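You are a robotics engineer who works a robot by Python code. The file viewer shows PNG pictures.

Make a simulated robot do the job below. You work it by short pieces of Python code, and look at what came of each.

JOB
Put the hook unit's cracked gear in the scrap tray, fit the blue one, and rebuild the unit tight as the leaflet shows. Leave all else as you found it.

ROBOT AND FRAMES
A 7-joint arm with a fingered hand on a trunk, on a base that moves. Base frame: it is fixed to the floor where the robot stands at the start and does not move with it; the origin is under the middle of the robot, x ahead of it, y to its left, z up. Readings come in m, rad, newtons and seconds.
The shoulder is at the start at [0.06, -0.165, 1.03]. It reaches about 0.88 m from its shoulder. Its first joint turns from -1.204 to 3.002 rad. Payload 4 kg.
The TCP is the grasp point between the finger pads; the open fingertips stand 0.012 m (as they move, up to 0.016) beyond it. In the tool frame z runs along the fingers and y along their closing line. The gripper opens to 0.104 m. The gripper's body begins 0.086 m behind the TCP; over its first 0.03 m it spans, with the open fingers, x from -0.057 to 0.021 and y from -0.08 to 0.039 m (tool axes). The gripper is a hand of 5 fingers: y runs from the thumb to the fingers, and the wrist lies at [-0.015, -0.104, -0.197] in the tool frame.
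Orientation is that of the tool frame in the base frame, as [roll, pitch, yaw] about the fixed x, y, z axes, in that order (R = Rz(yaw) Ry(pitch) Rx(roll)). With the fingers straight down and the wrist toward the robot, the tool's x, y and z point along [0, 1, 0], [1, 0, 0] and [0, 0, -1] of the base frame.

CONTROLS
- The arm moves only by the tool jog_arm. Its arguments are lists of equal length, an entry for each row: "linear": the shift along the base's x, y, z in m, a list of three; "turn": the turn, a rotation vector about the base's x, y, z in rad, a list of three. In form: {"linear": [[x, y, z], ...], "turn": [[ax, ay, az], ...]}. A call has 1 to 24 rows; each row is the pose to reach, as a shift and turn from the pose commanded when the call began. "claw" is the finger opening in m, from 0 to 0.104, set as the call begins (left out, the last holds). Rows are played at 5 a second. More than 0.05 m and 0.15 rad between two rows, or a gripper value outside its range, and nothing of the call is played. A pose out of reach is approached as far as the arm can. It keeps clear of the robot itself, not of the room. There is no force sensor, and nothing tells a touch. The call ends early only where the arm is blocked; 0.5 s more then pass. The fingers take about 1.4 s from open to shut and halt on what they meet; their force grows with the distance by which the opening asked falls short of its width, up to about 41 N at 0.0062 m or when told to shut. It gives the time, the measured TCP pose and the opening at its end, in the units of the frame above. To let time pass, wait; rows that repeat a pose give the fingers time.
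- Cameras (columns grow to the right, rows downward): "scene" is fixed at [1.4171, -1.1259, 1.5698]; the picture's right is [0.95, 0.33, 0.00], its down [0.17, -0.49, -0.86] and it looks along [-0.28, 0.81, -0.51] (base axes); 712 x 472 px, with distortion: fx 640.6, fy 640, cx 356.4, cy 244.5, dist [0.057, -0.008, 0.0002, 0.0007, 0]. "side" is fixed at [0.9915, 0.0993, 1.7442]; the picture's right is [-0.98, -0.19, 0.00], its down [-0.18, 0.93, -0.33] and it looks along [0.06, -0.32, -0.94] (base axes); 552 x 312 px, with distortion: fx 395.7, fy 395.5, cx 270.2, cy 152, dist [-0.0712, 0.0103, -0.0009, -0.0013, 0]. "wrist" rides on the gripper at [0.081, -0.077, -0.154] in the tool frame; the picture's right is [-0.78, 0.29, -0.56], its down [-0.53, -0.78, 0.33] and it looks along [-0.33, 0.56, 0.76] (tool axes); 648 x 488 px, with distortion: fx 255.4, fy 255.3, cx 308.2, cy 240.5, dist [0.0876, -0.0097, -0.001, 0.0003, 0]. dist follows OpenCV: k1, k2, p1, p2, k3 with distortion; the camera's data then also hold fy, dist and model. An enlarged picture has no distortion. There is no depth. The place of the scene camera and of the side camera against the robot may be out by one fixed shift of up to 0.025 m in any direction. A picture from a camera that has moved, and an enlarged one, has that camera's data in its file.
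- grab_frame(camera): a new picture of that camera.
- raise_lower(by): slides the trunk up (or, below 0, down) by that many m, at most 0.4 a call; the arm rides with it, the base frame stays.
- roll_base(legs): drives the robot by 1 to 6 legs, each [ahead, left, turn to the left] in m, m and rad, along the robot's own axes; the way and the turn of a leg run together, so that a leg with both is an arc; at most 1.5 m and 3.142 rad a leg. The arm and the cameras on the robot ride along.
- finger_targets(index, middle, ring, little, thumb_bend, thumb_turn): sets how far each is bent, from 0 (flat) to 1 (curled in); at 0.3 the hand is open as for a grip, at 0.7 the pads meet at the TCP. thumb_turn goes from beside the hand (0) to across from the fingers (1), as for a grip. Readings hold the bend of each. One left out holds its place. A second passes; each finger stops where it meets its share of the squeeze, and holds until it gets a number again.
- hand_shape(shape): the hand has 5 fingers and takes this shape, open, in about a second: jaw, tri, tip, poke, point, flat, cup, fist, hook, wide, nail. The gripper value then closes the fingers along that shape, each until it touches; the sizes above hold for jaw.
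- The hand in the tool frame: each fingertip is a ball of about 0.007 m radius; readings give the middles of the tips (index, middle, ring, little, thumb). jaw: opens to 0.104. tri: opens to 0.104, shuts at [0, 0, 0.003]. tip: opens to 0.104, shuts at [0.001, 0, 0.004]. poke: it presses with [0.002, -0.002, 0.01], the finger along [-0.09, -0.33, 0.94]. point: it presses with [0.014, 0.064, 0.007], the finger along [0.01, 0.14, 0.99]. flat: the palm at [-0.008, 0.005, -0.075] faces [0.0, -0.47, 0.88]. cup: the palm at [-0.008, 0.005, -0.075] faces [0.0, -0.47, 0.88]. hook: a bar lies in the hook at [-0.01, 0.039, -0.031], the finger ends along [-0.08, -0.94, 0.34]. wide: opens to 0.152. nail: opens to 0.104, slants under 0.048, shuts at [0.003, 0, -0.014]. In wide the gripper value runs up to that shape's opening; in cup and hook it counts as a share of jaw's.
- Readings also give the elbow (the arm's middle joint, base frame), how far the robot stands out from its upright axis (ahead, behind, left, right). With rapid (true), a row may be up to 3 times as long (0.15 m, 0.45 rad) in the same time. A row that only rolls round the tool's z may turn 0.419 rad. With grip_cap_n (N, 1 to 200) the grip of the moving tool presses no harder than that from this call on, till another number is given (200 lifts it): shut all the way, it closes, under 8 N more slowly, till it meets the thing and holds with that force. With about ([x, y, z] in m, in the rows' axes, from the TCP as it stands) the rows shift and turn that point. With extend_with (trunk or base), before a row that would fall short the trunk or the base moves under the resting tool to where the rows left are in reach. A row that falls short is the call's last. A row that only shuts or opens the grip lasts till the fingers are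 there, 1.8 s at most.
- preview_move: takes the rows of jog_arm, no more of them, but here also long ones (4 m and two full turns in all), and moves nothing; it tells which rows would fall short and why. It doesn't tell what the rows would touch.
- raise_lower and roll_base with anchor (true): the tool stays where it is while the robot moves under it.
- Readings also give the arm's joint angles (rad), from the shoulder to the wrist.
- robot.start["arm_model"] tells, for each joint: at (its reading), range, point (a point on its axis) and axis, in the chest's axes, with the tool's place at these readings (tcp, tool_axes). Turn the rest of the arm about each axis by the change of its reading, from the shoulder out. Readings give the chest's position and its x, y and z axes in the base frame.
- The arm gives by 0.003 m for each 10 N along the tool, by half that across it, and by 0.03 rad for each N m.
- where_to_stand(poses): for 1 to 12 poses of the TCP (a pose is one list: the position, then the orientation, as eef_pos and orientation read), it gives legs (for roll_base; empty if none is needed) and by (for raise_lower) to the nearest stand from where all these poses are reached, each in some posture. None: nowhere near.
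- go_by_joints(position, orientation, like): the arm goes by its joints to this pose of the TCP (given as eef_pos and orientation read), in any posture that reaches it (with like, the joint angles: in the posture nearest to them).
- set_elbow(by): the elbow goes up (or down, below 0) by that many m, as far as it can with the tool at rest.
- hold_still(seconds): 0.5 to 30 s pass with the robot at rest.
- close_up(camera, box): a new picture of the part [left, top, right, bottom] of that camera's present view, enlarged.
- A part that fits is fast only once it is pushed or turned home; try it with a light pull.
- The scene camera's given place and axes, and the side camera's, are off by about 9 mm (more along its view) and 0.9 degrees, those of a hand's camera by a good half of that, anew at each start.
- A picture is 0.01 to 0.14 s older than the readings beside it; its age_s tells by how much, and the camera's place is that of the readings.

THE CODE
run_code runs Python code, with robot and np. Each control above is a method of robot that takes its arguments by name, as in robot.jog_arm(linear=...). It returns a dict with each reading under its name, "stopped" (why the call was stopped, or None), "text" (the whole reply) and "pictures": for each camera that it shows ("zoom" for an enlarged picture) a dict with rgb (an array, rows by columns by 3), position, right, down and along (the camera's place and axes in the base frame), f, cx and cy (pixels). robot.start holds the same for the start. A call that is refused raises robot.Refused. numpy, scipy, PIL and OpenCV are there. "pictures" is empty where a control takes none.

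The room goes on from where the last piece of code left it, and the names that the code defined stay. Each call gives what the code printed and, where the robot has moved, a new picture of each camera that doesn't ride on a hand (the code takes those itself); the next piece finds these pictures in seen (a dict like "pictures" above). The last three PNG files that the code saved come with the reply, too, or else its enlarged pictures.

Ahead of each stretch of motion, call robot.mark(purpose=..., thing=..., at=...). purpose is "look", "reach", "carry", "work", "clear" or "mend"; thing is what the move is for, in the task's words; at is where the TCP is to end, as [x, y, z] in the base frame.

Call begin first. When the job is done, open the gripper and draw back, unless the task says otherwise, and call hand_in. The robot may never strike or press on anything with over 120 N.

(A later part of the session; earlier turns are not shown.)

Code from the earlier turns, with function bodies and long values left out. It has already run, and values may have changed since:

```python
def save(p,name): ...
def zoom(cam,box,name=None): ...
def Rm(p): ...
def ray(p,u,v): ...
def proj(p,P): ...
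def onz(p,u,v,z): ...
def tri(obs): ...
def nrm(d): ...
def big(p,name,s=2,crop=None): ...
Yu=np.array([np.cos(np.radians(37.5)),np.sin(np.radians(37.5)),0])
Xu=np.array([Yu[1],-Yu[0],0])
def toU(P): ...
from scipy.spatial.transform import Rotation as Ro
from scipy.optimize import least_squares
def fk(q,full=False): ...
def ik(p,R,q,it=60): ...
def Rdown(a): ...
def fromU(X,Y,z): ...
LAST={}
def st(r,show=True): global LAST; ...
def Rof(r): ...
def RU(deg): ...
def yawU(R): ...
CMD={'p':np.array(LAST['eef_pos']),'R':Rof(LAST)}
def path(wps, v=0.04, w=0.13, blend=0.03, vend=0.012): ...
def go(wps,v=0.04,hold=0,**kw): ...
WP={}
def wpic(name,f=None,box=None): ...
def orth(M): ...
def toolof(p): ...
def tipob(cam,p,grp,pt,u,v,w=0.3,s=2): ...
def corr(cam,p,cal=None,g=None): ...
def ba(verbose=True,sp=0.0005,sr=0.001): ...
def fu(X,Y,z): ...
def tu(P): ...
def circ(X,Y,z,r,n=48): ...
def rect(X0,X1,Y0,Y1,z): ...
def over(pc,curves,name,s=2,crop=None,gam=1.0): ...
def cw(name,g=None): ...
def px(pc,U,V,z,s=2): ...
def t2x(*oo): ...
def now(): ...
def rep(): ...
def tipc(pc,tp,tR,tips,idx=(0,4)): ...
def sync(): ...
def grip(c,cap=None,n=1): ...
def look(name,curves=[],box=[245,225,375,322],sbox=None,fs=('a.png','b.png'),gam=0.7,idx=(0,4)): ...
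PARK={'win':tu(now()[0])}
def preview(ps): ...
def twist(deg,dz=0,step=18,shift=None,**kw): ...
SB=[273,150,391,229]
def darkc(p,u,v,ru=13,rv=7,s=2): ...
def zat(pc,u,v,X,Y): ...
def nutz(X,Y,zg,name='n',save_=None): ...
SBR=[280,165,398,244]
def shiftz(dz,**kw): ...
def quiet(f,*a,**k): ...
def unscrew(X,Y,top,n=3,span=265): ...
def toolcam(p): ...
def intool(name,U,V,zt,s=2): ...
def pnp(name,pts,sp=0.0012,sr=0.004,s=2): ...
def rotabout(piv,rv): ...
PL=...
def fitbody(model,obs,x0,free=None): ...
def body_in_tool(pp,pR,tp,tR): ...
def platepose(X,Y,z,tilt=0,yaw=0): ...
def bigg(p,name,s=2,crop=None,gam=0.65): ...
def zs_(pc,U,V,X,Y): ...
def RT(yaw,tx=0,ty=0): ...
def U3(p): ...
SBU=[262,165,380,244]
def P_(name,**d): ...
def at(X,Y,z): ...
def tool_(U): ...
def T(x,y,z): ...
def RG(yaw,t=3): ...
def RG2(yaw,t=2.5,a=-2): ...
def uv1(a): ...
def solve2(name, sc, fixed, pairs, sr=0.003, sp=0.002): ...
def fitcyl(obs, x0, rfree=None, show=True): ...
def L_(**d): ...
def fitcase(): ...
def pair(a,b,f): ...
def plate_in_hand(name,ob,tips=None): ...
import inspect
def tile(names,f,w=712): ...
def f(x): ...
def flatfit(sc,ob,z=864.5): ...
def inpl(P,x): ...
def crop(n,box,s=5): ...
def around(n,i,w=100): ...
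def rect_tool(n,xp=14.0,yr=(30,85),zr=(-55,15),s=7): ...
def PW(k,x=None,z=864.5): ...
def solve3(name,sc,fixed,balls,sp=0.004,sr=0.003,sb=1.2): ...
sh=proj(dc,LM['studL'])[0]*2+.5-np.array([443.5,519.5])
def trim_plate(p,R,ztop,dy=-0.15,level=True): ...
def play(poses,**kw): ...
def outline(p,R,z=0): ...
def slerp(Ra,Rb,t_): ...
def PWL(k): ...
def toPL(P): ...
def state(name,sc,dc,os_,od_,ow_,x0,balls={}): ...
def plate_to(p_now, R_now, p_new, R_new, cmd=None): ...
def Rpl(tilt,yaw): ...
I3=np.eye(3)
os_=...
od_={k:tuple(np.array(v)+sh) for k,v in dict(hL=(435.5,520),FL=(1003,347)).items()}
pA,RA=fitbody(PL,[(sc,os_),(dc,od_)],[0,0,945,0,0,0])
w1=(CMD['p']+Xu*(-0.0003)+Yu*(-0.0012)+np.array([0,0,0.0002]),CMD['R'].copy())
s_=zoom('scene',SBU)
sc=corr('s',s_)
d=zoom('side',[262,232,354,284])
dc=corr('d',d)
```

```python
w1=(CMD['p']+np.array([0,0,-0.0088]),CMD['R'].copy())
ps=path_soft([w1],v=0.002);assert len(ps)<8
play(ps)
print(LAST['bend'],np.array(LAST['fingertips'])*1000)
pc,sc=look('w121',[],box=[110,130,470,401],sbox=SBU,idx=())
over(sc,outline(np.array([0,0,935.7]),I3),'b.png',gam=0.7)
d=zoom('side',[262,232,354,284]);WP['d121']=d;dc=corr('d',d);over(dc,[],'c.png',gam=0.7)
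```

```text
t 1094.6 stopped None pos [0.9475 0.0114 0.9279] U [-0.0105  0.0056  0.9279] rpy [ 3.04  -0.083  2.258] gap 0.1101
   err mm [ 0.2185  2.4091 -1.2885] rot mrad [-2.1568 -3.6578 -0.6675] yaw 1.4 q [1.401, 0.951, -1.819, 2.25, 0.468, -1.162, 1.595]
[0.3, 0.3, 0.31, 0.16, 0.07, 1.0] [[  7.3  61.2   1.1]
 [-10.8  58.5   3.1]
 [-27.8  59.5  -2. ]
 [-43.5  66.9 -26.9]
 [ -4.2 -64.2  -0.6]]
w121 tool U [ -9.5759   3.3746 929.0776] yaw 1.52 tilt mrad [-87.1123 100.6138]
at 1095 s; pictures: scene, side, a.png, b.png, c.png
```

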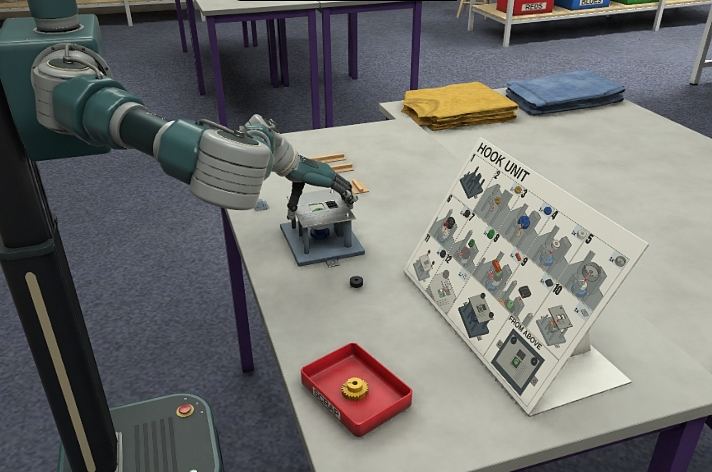

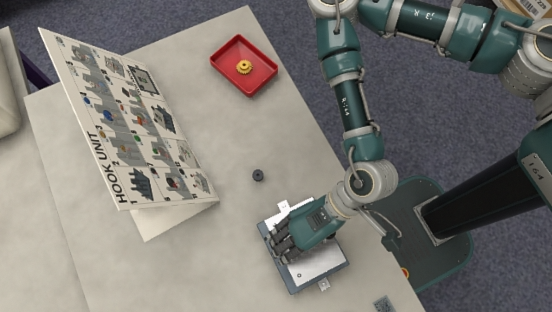

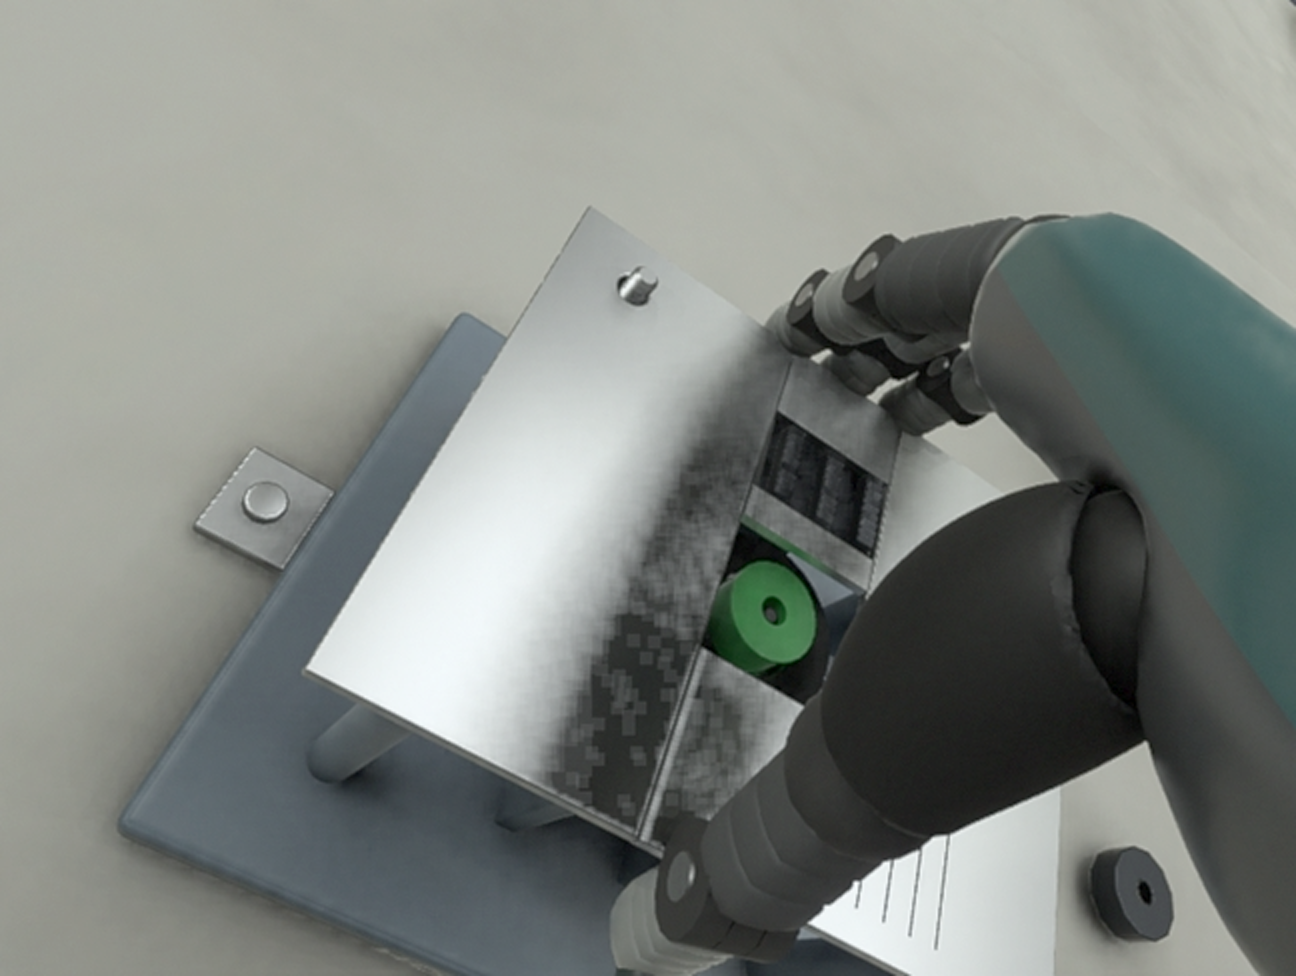

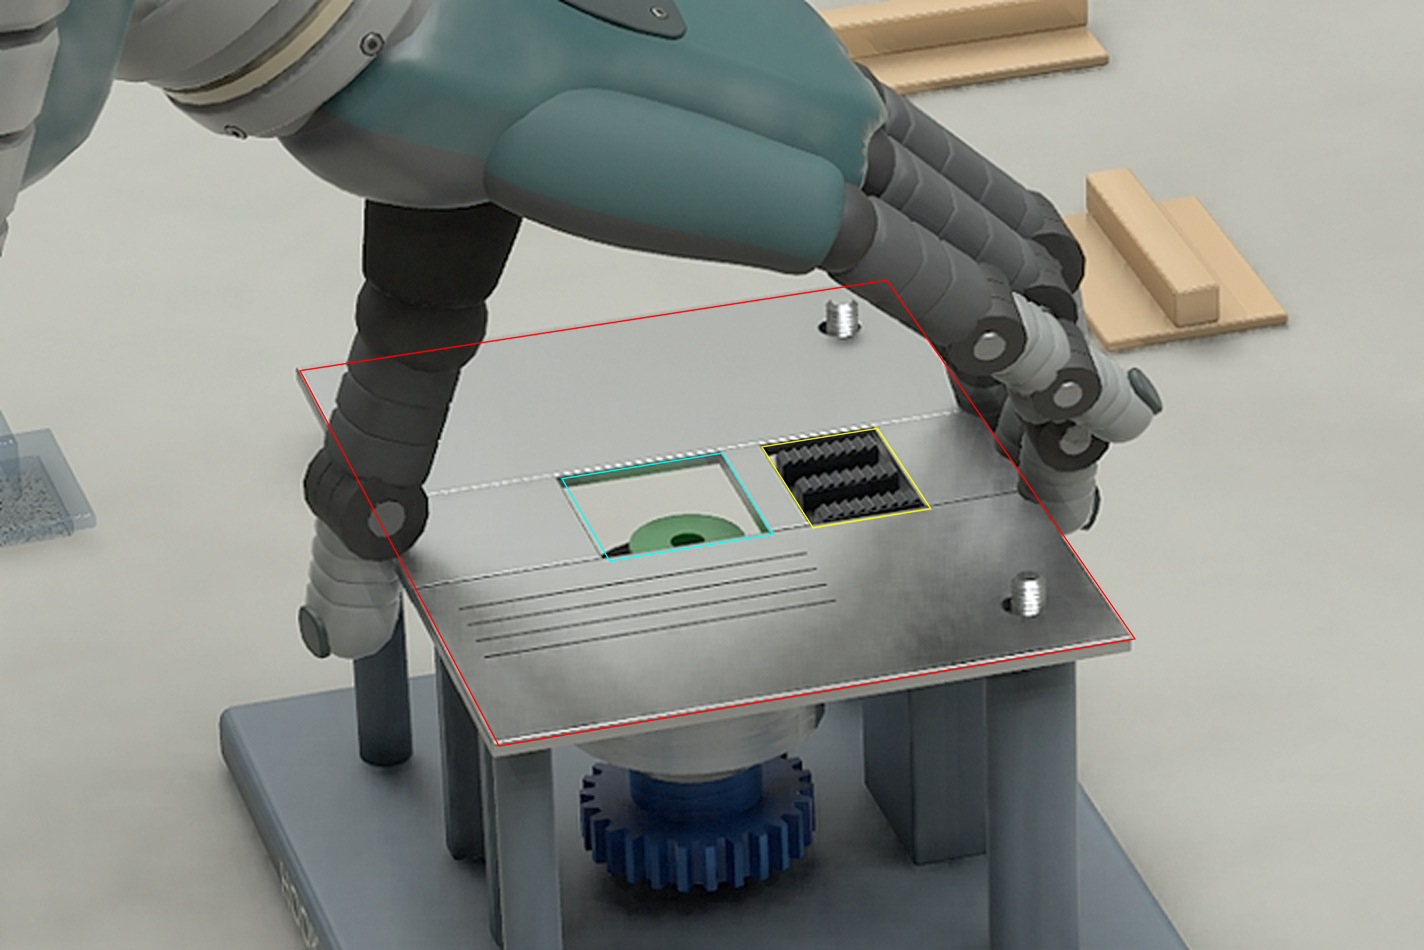

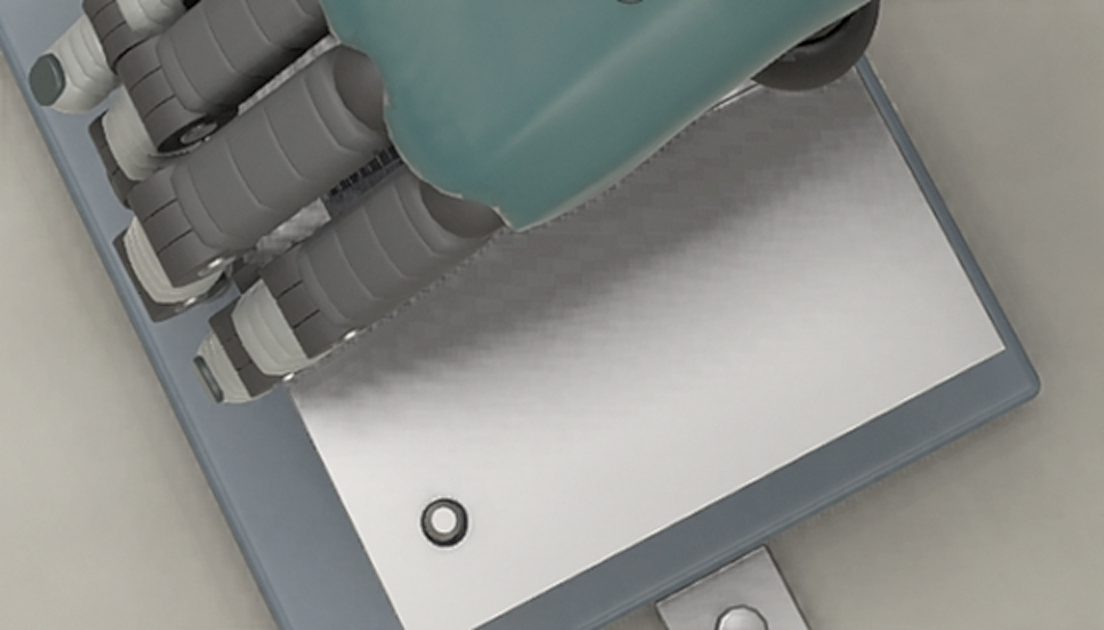

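```python
robot.mark(purpose='clear',thing='top plate',at=[float(a) for a in CMD['p']+[0,0,0.04]])
play([(CMD['p']+np.array([0,0,-0.0005]),CMD['R'].copy())],claw=0.132)
print(np.array(LAST['fingertips'])*1000)
s_=zoom('scene',SBU);WP['s122']=s_;over(corr('s',s_),outline(np.array([0,0,935.7]),I3),'a.png',gam=0.7)
print(PARK['nutL'],PARK['nutR'],PARK['win'])
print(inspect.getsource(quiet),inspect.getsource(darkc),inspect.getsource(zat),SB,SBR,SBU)
```

```text
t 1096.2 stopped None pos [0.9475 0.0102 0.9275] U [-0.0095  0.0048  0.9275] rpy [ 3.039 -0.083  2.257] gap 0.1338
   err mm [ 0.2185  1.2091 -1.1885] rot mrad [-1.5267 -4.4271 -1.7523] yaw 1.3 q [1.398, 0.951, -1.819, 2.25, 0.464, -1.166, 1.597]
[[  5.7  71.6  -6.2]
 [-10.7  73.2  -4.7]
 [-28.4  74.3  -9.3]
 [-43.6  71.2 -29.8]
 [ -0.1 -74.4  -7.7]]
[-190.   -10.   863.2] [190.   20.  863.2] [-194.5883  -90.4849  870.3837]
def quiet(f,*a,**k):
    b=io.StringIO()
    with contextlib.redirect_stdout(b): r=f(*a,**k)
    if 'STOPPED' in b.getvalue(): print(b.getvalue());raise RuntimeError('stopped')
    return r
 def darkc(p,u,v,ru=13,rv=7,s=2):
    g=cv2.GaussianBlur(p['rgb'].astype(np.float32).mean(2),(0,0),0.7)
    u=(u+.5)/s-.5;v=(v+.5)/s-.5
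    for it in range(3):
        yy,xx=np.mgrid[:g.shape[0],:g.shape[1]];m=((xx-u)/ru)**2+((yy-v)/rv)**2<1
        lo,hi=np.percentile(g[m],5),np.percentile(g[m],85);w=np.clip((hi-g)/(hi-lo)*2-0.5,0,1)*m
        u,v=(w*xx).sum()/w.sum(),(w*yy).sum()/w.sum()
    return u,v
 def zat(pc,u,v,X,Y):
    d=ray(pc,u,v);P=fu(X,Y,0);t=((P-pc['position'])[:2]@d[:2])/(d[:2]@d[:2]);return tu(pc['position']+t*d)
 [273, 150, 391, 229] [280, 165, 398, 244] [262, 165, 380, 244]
at 1096 s; pictures: scene, side, a.png
```

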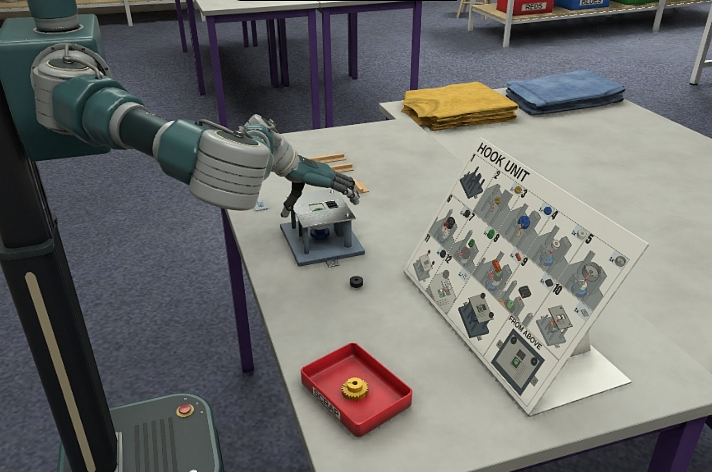

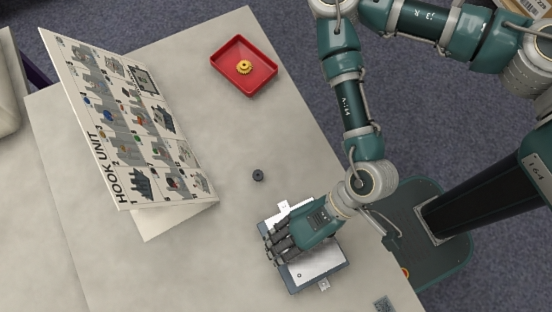

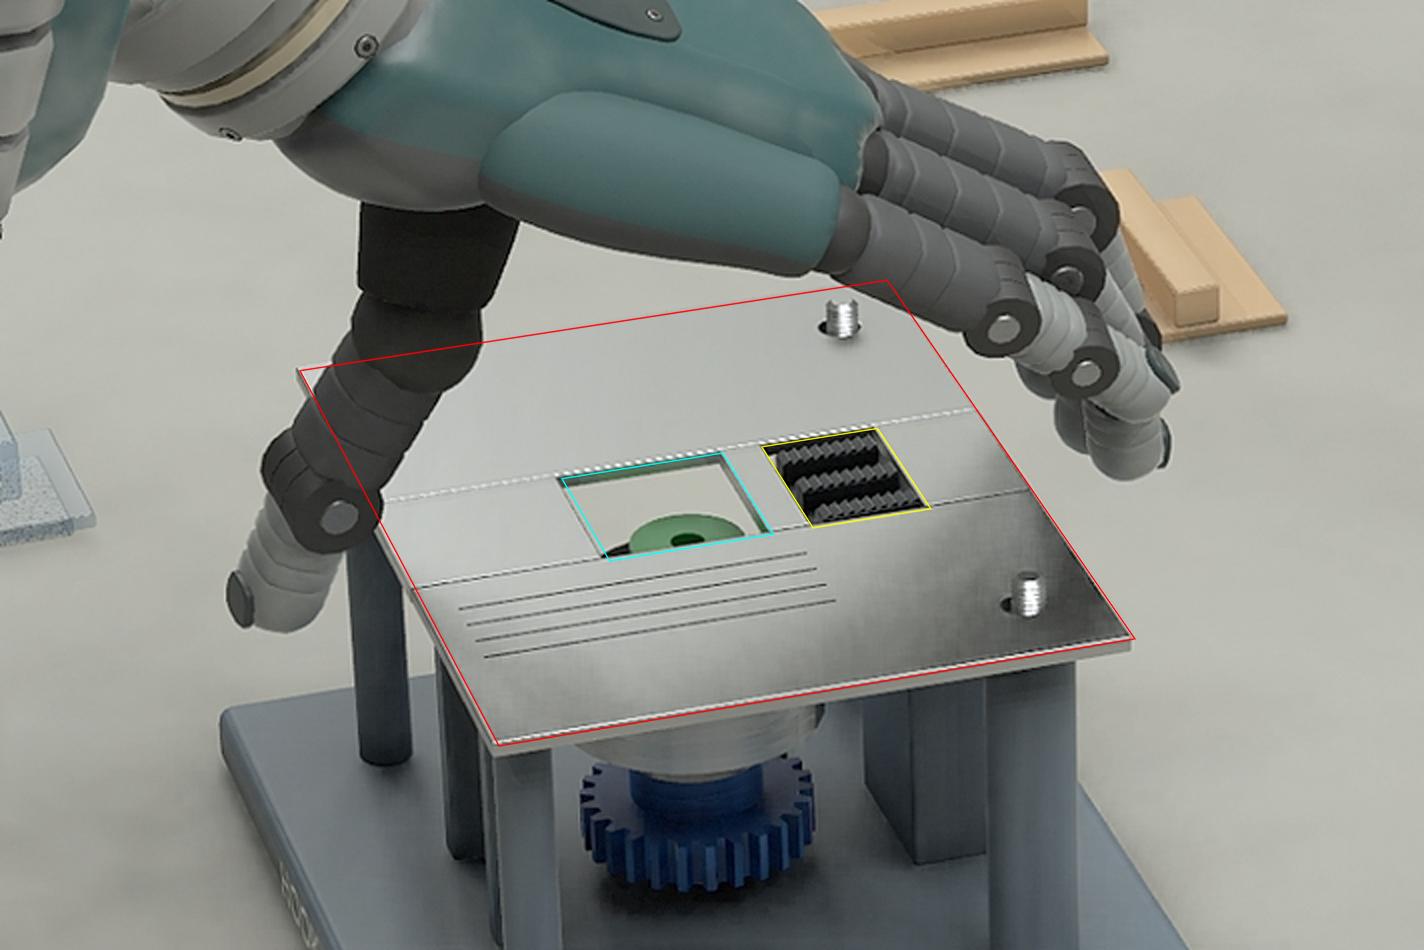

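```python
cmdU=tu(CMD['p'])
NL=fu(-190,-10,863.2)
robot.mark(purpose='reach',thing='left thumb nut',at=[float(a) for a in NL])
go([(fu(*(cmdU+[0,0,32])),CMD['R'].copy(),0.02),(fu(-50,2,975),RG2(6,-3,-4)),(fu(-160,-8,950),RU(26)),(NL+[0,0,0.05],RU(30))],v=0.04)
r=robot.hand_shape(shape='tri');st(r)
go([(NL+[0,0,0.016],RU(30))],v=0.012,claw=0.04)
pc,sc=look('w123',[circ(-193.1,-10.2,864.9,13)],idx=(0,1,4))
s_=zoom('scene',SBU);WP['s123']=s_
ref=WP['w19s'];print([ (k,ref[k]) for k in ('f','cx','cy')],[(k,s_[k]) for k in ('f','cx','cy')],ref['along'],s_['along'])
over(corr('s',ref),outline(np.array([0,0,935.7]),I3),'c.png',gam=0.7)
```

```text
t 1098.4 stopped None pos [0.8261 0.1448 0.9126] U [-0.1902 -0.0095  0.9126] rpy [-3.14   0.001  2.747] gap 0.1332
   err mm [ 0.2462  0.4589 -0.6   ] rot mrad [-1.8544 -0.3126 -1.8944] yaw 29.9 q [1.461, 0.442, -1.827, 2.012, 0.707, -1.098, 1.304]
t 1099.3 stopped None pos [0.8259 0.1451 0.9125] U [-0.1906 -0.0095  0.9125] rpy [-3.141  0.001  2.747] gap 0.0989
t 1100.7 stopped None pos [0.8255 0.1466 0.8795] U [-0.192  -0.0089  0.8795] rpy [-3.141  0.001  2.747] gap 0.0399
   err mm [-0.3538  2.2589  0.3   ] rot mrad [-0.9309 -0.6962 -1.8939] yaw 29.9 q [1.388, 0.435, -1.852, 1.97, 0.621, -1.068, 1.316]
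w123 tool U [-190.5205  -10.2639  879.9415] yaw 29.96 tilt mrad [-0.9642  1.5944]
[('f', 3850.4), ('cx', 592.5), ('cy', 537.6)] [('f', 3846.4), ('cx', 568.1), ('cy', 477.5)] [-0.2796  0.8112 -0.5136] [-0.2796  0.8112 -0.5136]
at 1101 s; pictures: scene, side, a.png, b.png, c.png
```

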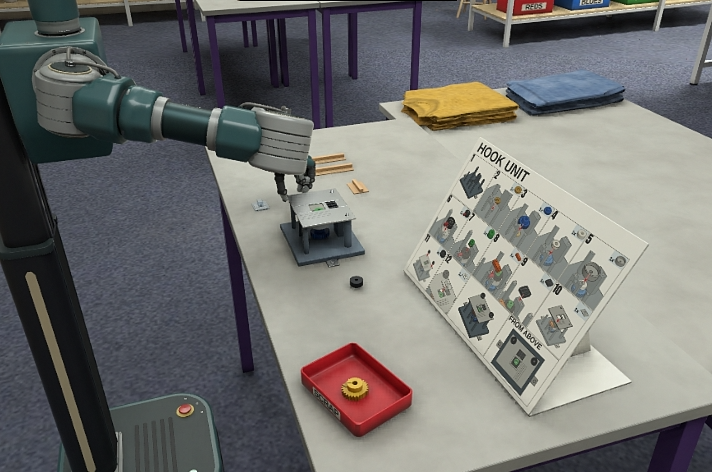

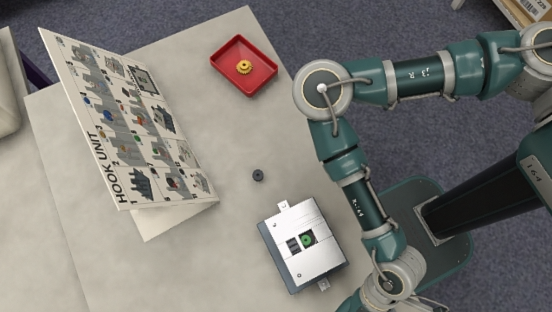

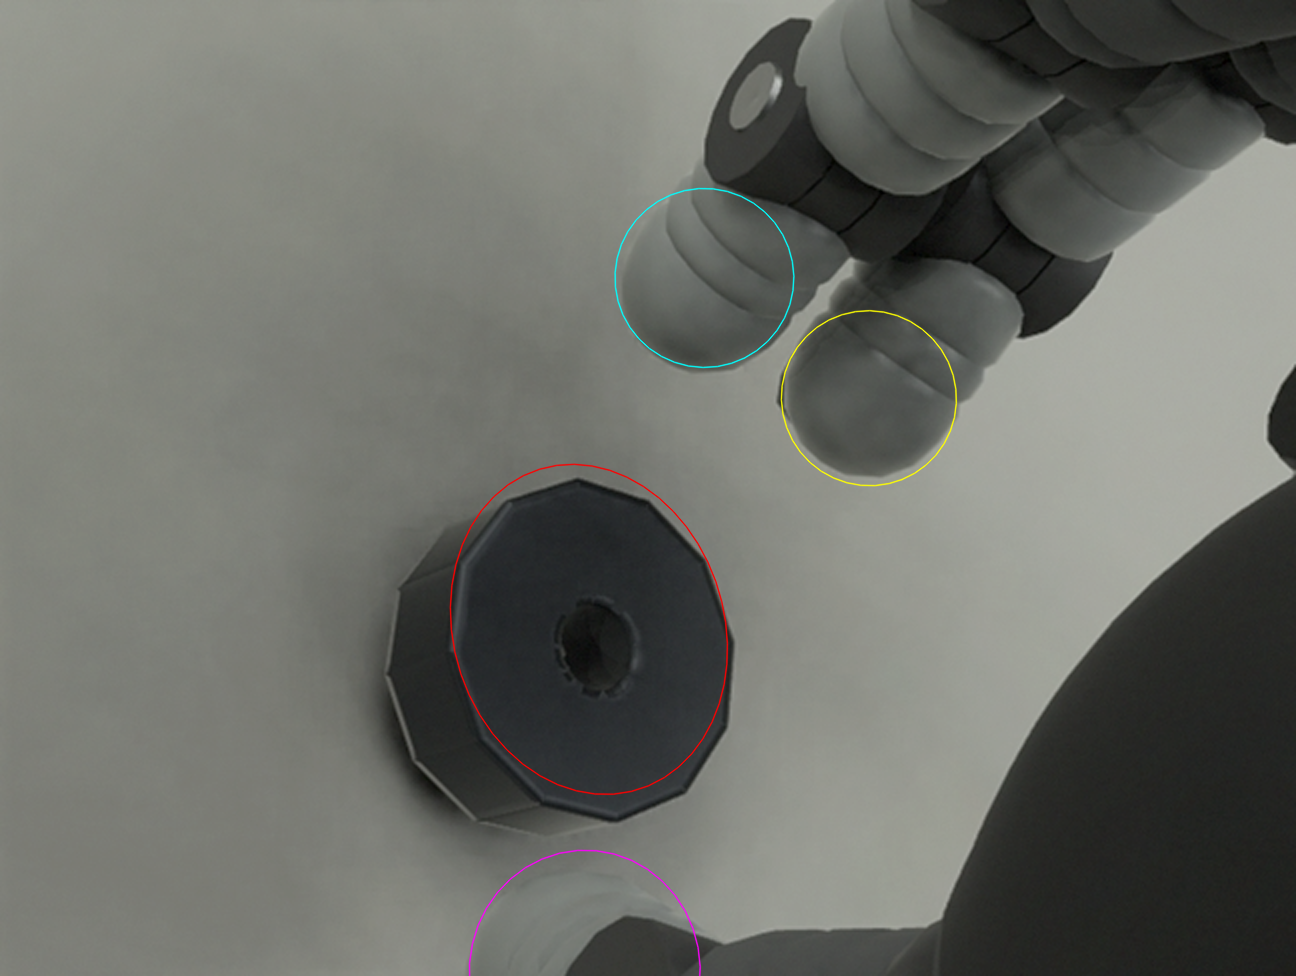

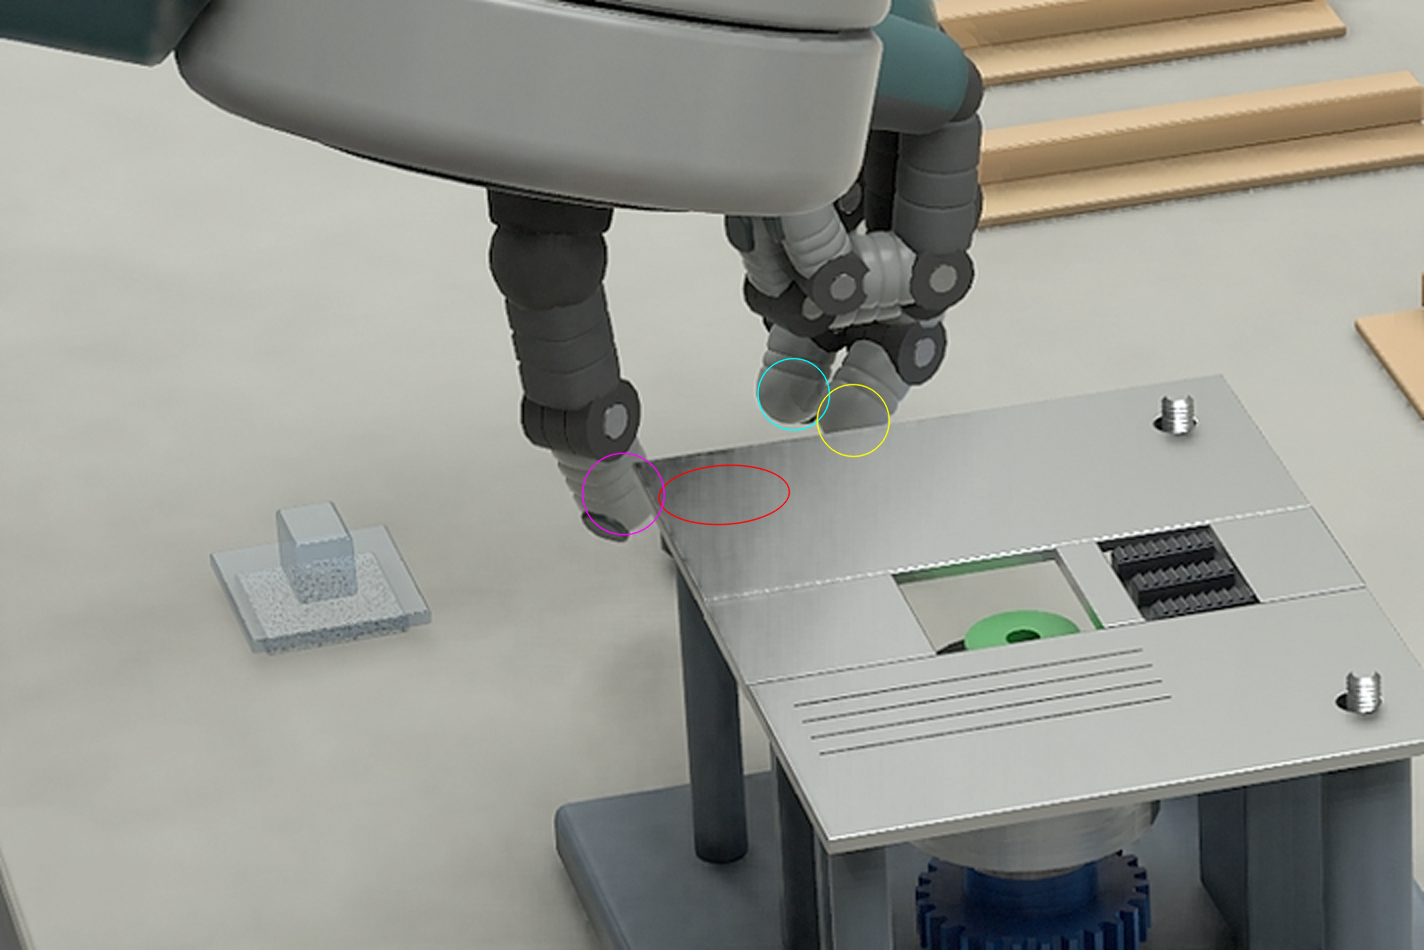

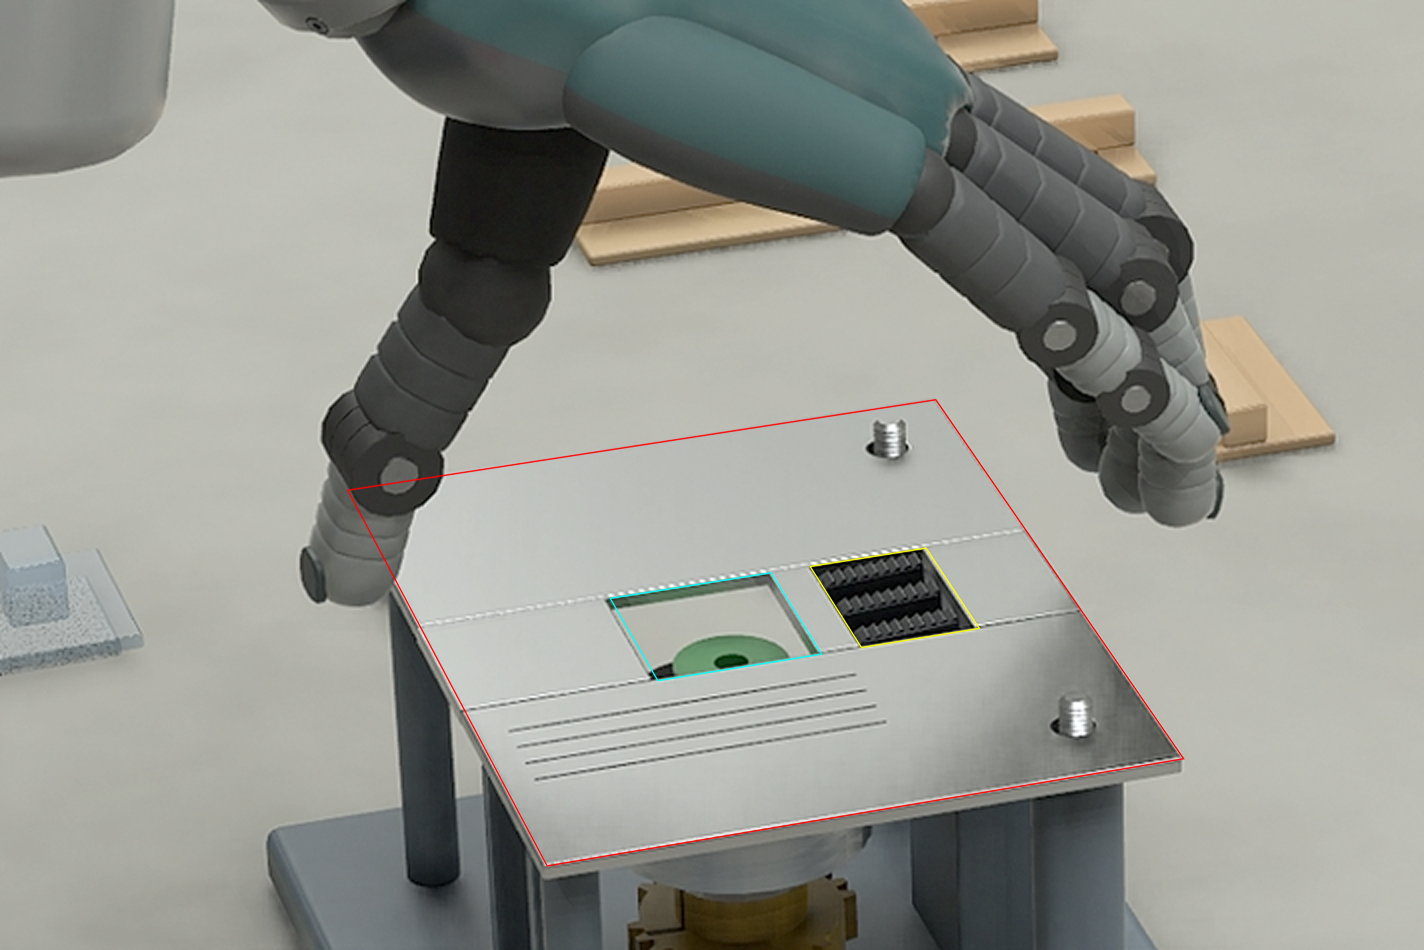

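```python
def nutfit(pc,V,x0):
    n_=len(V)
    def f_(x_):
        r_=[]
        for i,a in enumerate(V):
            an=x_[3]-i*np.pi/6
            r_+=list(proj(pc,fu(x_[0]+13.45*np.cos(an),x_[1]+13.45*np.sin(an),x_[2]))[0]-uv1(a))
        return r_
    a0=px(pc,*V[0],x0[2]);s_=least_squares(f_,list(x0)+[np.arctan2(a0[1]-x0[1],a0[0]-x0[0])],x_scale=[1,1,1,.05])
    print('nut',s_.x[:3],'vertex angle',np.degrees(s_.x[3])%30,'rms',np.sqrt(np.mean(s_.fun**2)));return s_.x
V=[(578,478),(649,499),(705,561),(734,642),(728,726),(686,793),(617,822),(541,803),(481,739),(450,651),(460,565),(508,500)]
xn=nutfit(pc,V,[-192,-11,865])
tpA,tRA=toolof(WP['w123'])
for z_ in (864.9,865.9,866.9): print(z_,px(pc,596,647,z_)-tu(tpA))
print('nut - tool',xn[:3]-tu(tpA))
for n_ in ('w13','w14','w15','w16','w17','w18'): print(n_,tu(toolof(WP[n_])[0]),round(yawU(toolof(WP[n_])[1]),1),(WP[n_]['tips'][[0,1,4]]*1000).round(1).ravel())
```

```text
nut [-191.6283  -11.0226  865.1047] vertex angle 0.06322688780562657 rms 0.43814086677578123
864.9 [ -1.0877  -0.75   -15.0415]
865.9 [ -1.2868  -1.4233 -14.0415]
866.9 [ -1.4858  -2.0967 -13.0415]
nut - tool [ -1.1078  -0.7587 -14.8367]
w13 [-192.7113   -9.9001  867.6952] 30.0 [  8.9  14.    3.9  -8.8  16.2   3.5  -0.7 -16.8   2.8]
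w14 [-192.146    -9.9835  863.0431] 30.0 [  8.4  27.9   3.9  -7.1  27.8   4.    0.1 -28.4   3.1]
w15 [ 54.8757  46.6125 962.6747] -90.3 [  8.4  27.9   3.9  -7.1  27.8   4.    0.1 -28.4   3.1]
w16 [ 55.901   44.432  950.5532] -184.8 [  9.   16.3   3.5  -7.8  12.9   4.3   0.3 -17.5   3. ]
w17 [ 55.4786  43.6454 954.6447] -184.7 [  9.3  14.9   3.6  -8.8  14.3   3.4   0.5 -17.7   3. ]
w18 [187.9786  18.2138 862.9665] 44.9 [  9.3  27.5   4.2  -8.8  27.7   4.5   1.1 -31.2   2.8]
at 1101 s; pictures: none, as the robot has not moved
```

```python
NL=fu(-191.0,-10.6,863.2)
go([(NL,RU(30))],v=0.008)
grip(0.0,cap=20)
wps=[(NL+[0,0,0.03],RU(34),0.02),(fu(-180,-4,945),RU(62)),(fu(-140,18,982),RU(105)),(fu(-75,42,980),RU(155)),(fu(-57,46.5,970),RU(175)),(fu(-56.5,46.6,958),RU(175),0.006)]
r=preview([(w[0],w[1]) for w in wps])
assert 'every row' in r['text']
robot.mark(purpose='carry',thing='left thumb nut',at=[float(a) for a in fu(-56.5,46.6,953.5)])
ps=path(wps,v=0.035);print(len(ps))
play(ps)
print(np.array(LAST['fingertips'])[[0,1,4]]*1000)
pc,sc=look('w124',outline(np.array([-0.3,-0.4,935.7]),I3)+[circ(-56,46.2,941.3,3)],box=[200,170,440,351],sbox=[305,165,365,205],idx=())
```

```text
t 1101.7 stopped None pos [0.8248 0.1449 0.862 ] U [-0.1911 -0.0105  0.862 ] rpy [-3.14   0.001  2.747] gap 0.0384
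   err mm [ 0.031   0.1308 -1.2   ] rot mrad [-1.8544 -0.3126 -1.8944] yaw 29.9 q [1.351, 0.428, -1.862, 1.946, 0.581, -1.056, 1.323]
t 1103.3 stopped None pos [0.8245 0.1447 0.8619] U [-0.1911 -0.0109  0.8619] rpy [-3.14   0.001  2.747] gap 0.0176
   err mm [-0.269  -0.0692 -1.3   ] rot mrad [-1.8544 -0.3126 -1.8944] yaw 29.9 q [1.351, 0.426, -1.862, 1.946, 0.579, -1.056, 1.325]
   tips [ 10.6  15.2   3.9 -10.   17.    3.9 -25.1  -7.2 -59.4 -36.3  -6.5 -65.7  -0.1 -16.1   3.2]
every row is in reach
fingertips at the last pose, as now bent (base frame): [[0.945, 0.057, 0.953], [0.932, 0.073, 0.953], [0.945, 0.099, 1.017], [0.939, 0.109, 1.023], [0.965, 0.083, 0.954]]
24
t 1108.6 stopped None pos [0.9518 0.0733 0.9579] U [-0.057   0.0467  0.9579] rpy [ 3.139  0.004 -1.   ] gap 0.0176
   err mm [-0.2272  0.4157 -0.1   ] rot mrad [1.9728 4.3393 3.5695] yaw -184.8 q [1.511, 0.318, -1.709, 1.103, 2.084, -1.826, -2.257]
[[  8.9  13.8   4.1]
 [ -9.6  17.5   3.8]
 [ -1.3 -15.1   2.3]]
w124 tool U [-57.7619  45.2277 957.5005] yaw -184.76 tilt mrad [-2.7956 -2.2104]
at 1109 s; pictures: scene, side, a.png, b.png
```

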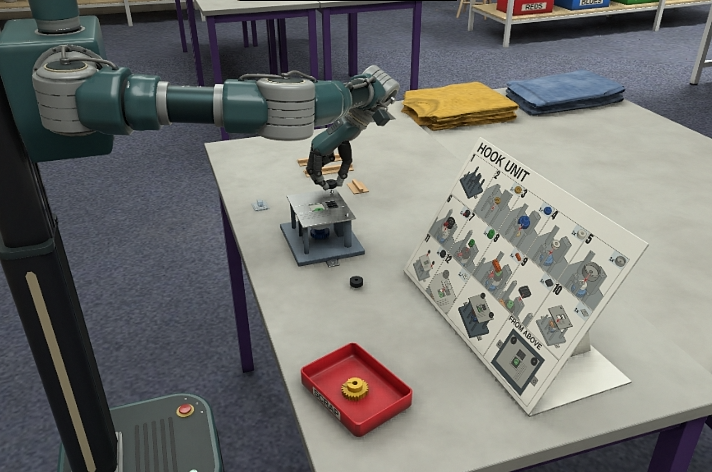

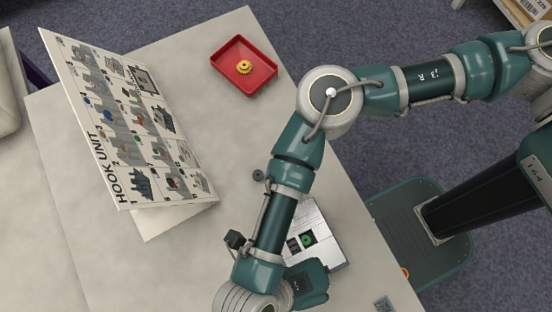

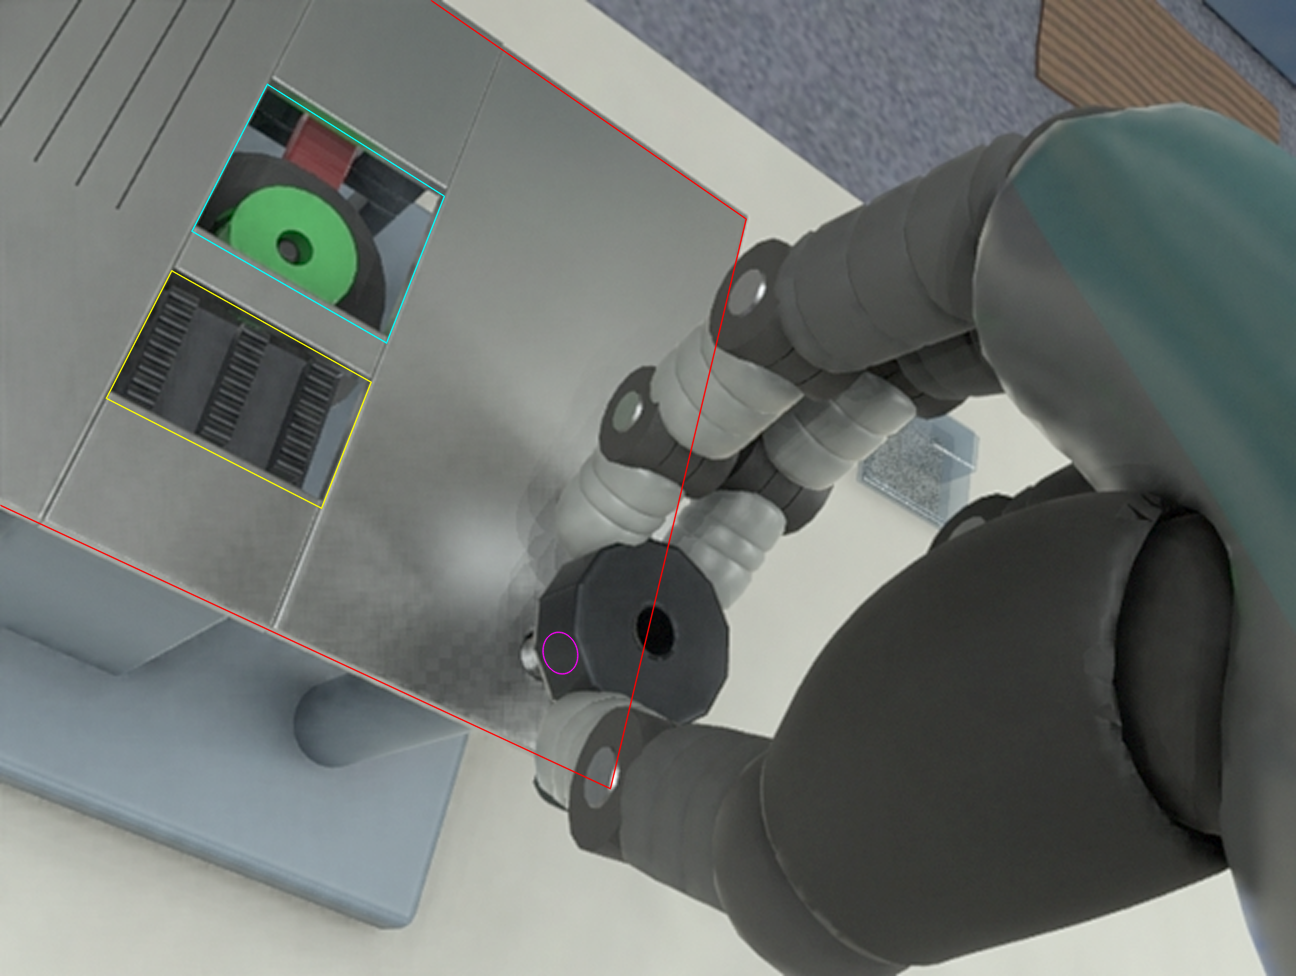

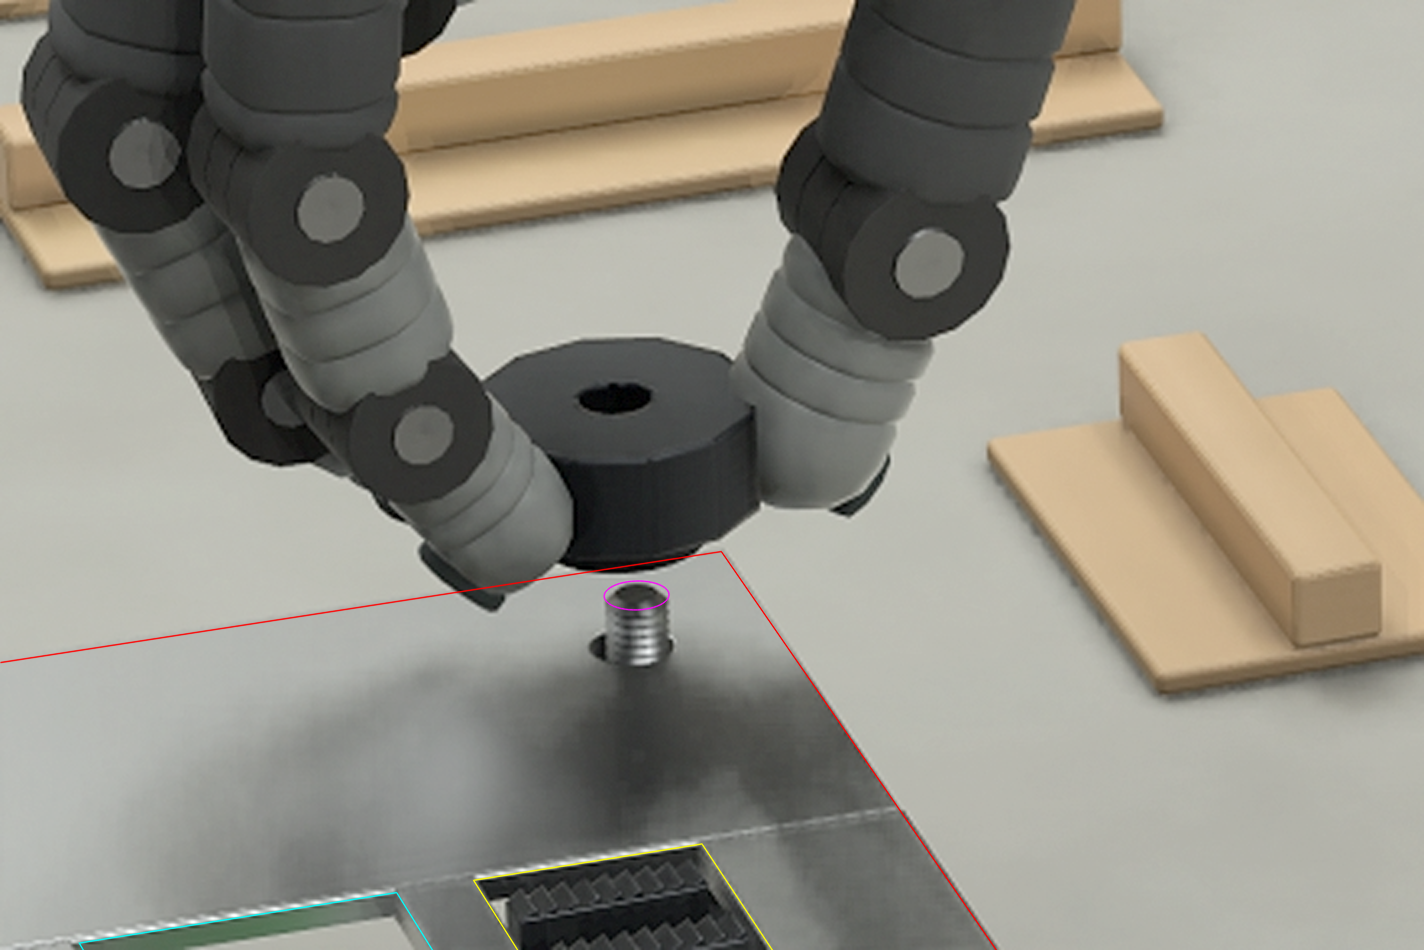

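```python
xU=flatfit.__wrapped__ if hasattr(flatfit,'__wrapped__') else None
def flatfit2(sc,ob,z=935.7):
    def f_(x_):
        r_=[]
        for k,a in ob.items(): r_+=list(proj(sc,fu(*(Ro.from_rotvec([0,0,x_[2]]).as_matrix()@np.array(PL[k],float)+[x_[0],x_[1],z])))[0]-uv1(a))
        return r_
    s_=least_squares(f_,[0,0,0]);print('flat',s_.x[:2],'yaw',np.degrees(s_.x[2]),'rms',np.sqrt(np.mean(s_.fun**2)));return s_.x
xU=flatfit2(corr('s',WP['w123s']),dict(FL=(634,463),BL=(1222,375),FR=(831,839),sLf=(706,600),sRf=(747,686),sLb=(1308,505),sRb=(1364,588)))
def PU(k): return PW(k,xU,935.7)
ow_=dict(FL=(746,215),sLf=(502,45),winRf=(273,77),winLf=(445,187),slotRf=(174,268),slotLf=(372,378),sLb=(274,627),sRb=(42,517))
tpA,tRA,pcA=solve2('w124',sc,[(PU(k),v) for k,v in ow_.items()]+[(fu(0,0,928.3),(294,248))],[((656,631),(615,397)),((628,411),(423,434)),((746,291),(330,208)),((600,777),(929,263))])
print('hole',t2x((pcA,656,631),(sc,615,397)))
def nutfit6(obs,holes,x0):
    # obs: [(cam,[pts])] vertices of the top face, any order
    def mod(x_):
        an=x_[5]+np.arange(12)*np.pi/6
        Rn=Ro.from_rotvec([x_[3],x_[4],0]).as_matrix()
        return np.array([fu(*(Rn@np.array([13.45*np.cos(a),13.45*np.sin(a),0])+x_[:3])) for a in an])
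    def f_(x_):
        M=mod(x_);r_=[]
        for cam,pts_ in obs:
            uv=proj(cam,M)
            for a in pts_:
                e=uv-uv1(a);r_+=list(e[np.argmin((e**2).sum(1))])
        for cam,a in holes: r_+=list(2*(proj(cam,fu(*x_[:3]))[0]-uv1(a)))
        return r_
    best=min((least_squares(f_,list(x0)+[0,0,a],x_scale=[1,1,1,.05,.05,.05]) for a in np.radians([0,7,15,22])),key=lambda s_:s_.cost)
    print('nut',best.x[:3],'tilt deg',np.degrees(best.x[3:5]),'rms',np.sqrt(np.mean(best.fun**2)));return best.x,mod(best.x)
xn,M=nutfit6([(pcA,[(620,544),(665,543),(704,573),(728,623),(727,679),(700,720),(578,586)]),(sc,[(583,339),(662,338),(715,440),(650,461),(525,353)])],[(pcA,(656,631)),(sc,(615,397))],[-57,44.5,959])
over(sc,[np.r_[M,M[:1]]],'b.png',gam=0.6);over(pcA,[np.r_[M,M[:1]]],'a.png',gam=0.6,crop=[450,450,850,800])
```

```text
flat [-1.039 -0.456] yaw -0.18636884226299177 rms 0.7728277383305671
w124 tool [-58.4336  45.892  957.263 ] vs cmd [-1.9336 -0.708  -0.737 ] yaw -184.91 tilt [-3.4 -1.7] res [ 0.9  0.6  1.1  0.8 -3.6  2.3  0.5  4.3 -0.7 -1.8  0.3 -0.3 -0.  -0.2  1.   1.6  1.1 -7.  -0.1  0.7  0.3 -0.3]
hole (array([-59.9129,  45.8955, 959.7972]), array([0.01, 0.01]))
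nut [-59.4402  46.0262 959.7824] tilt deg [ 4.205 -0.067] rms 2.698801912336923
at 1109 s; pictures: b.png, a.png
```

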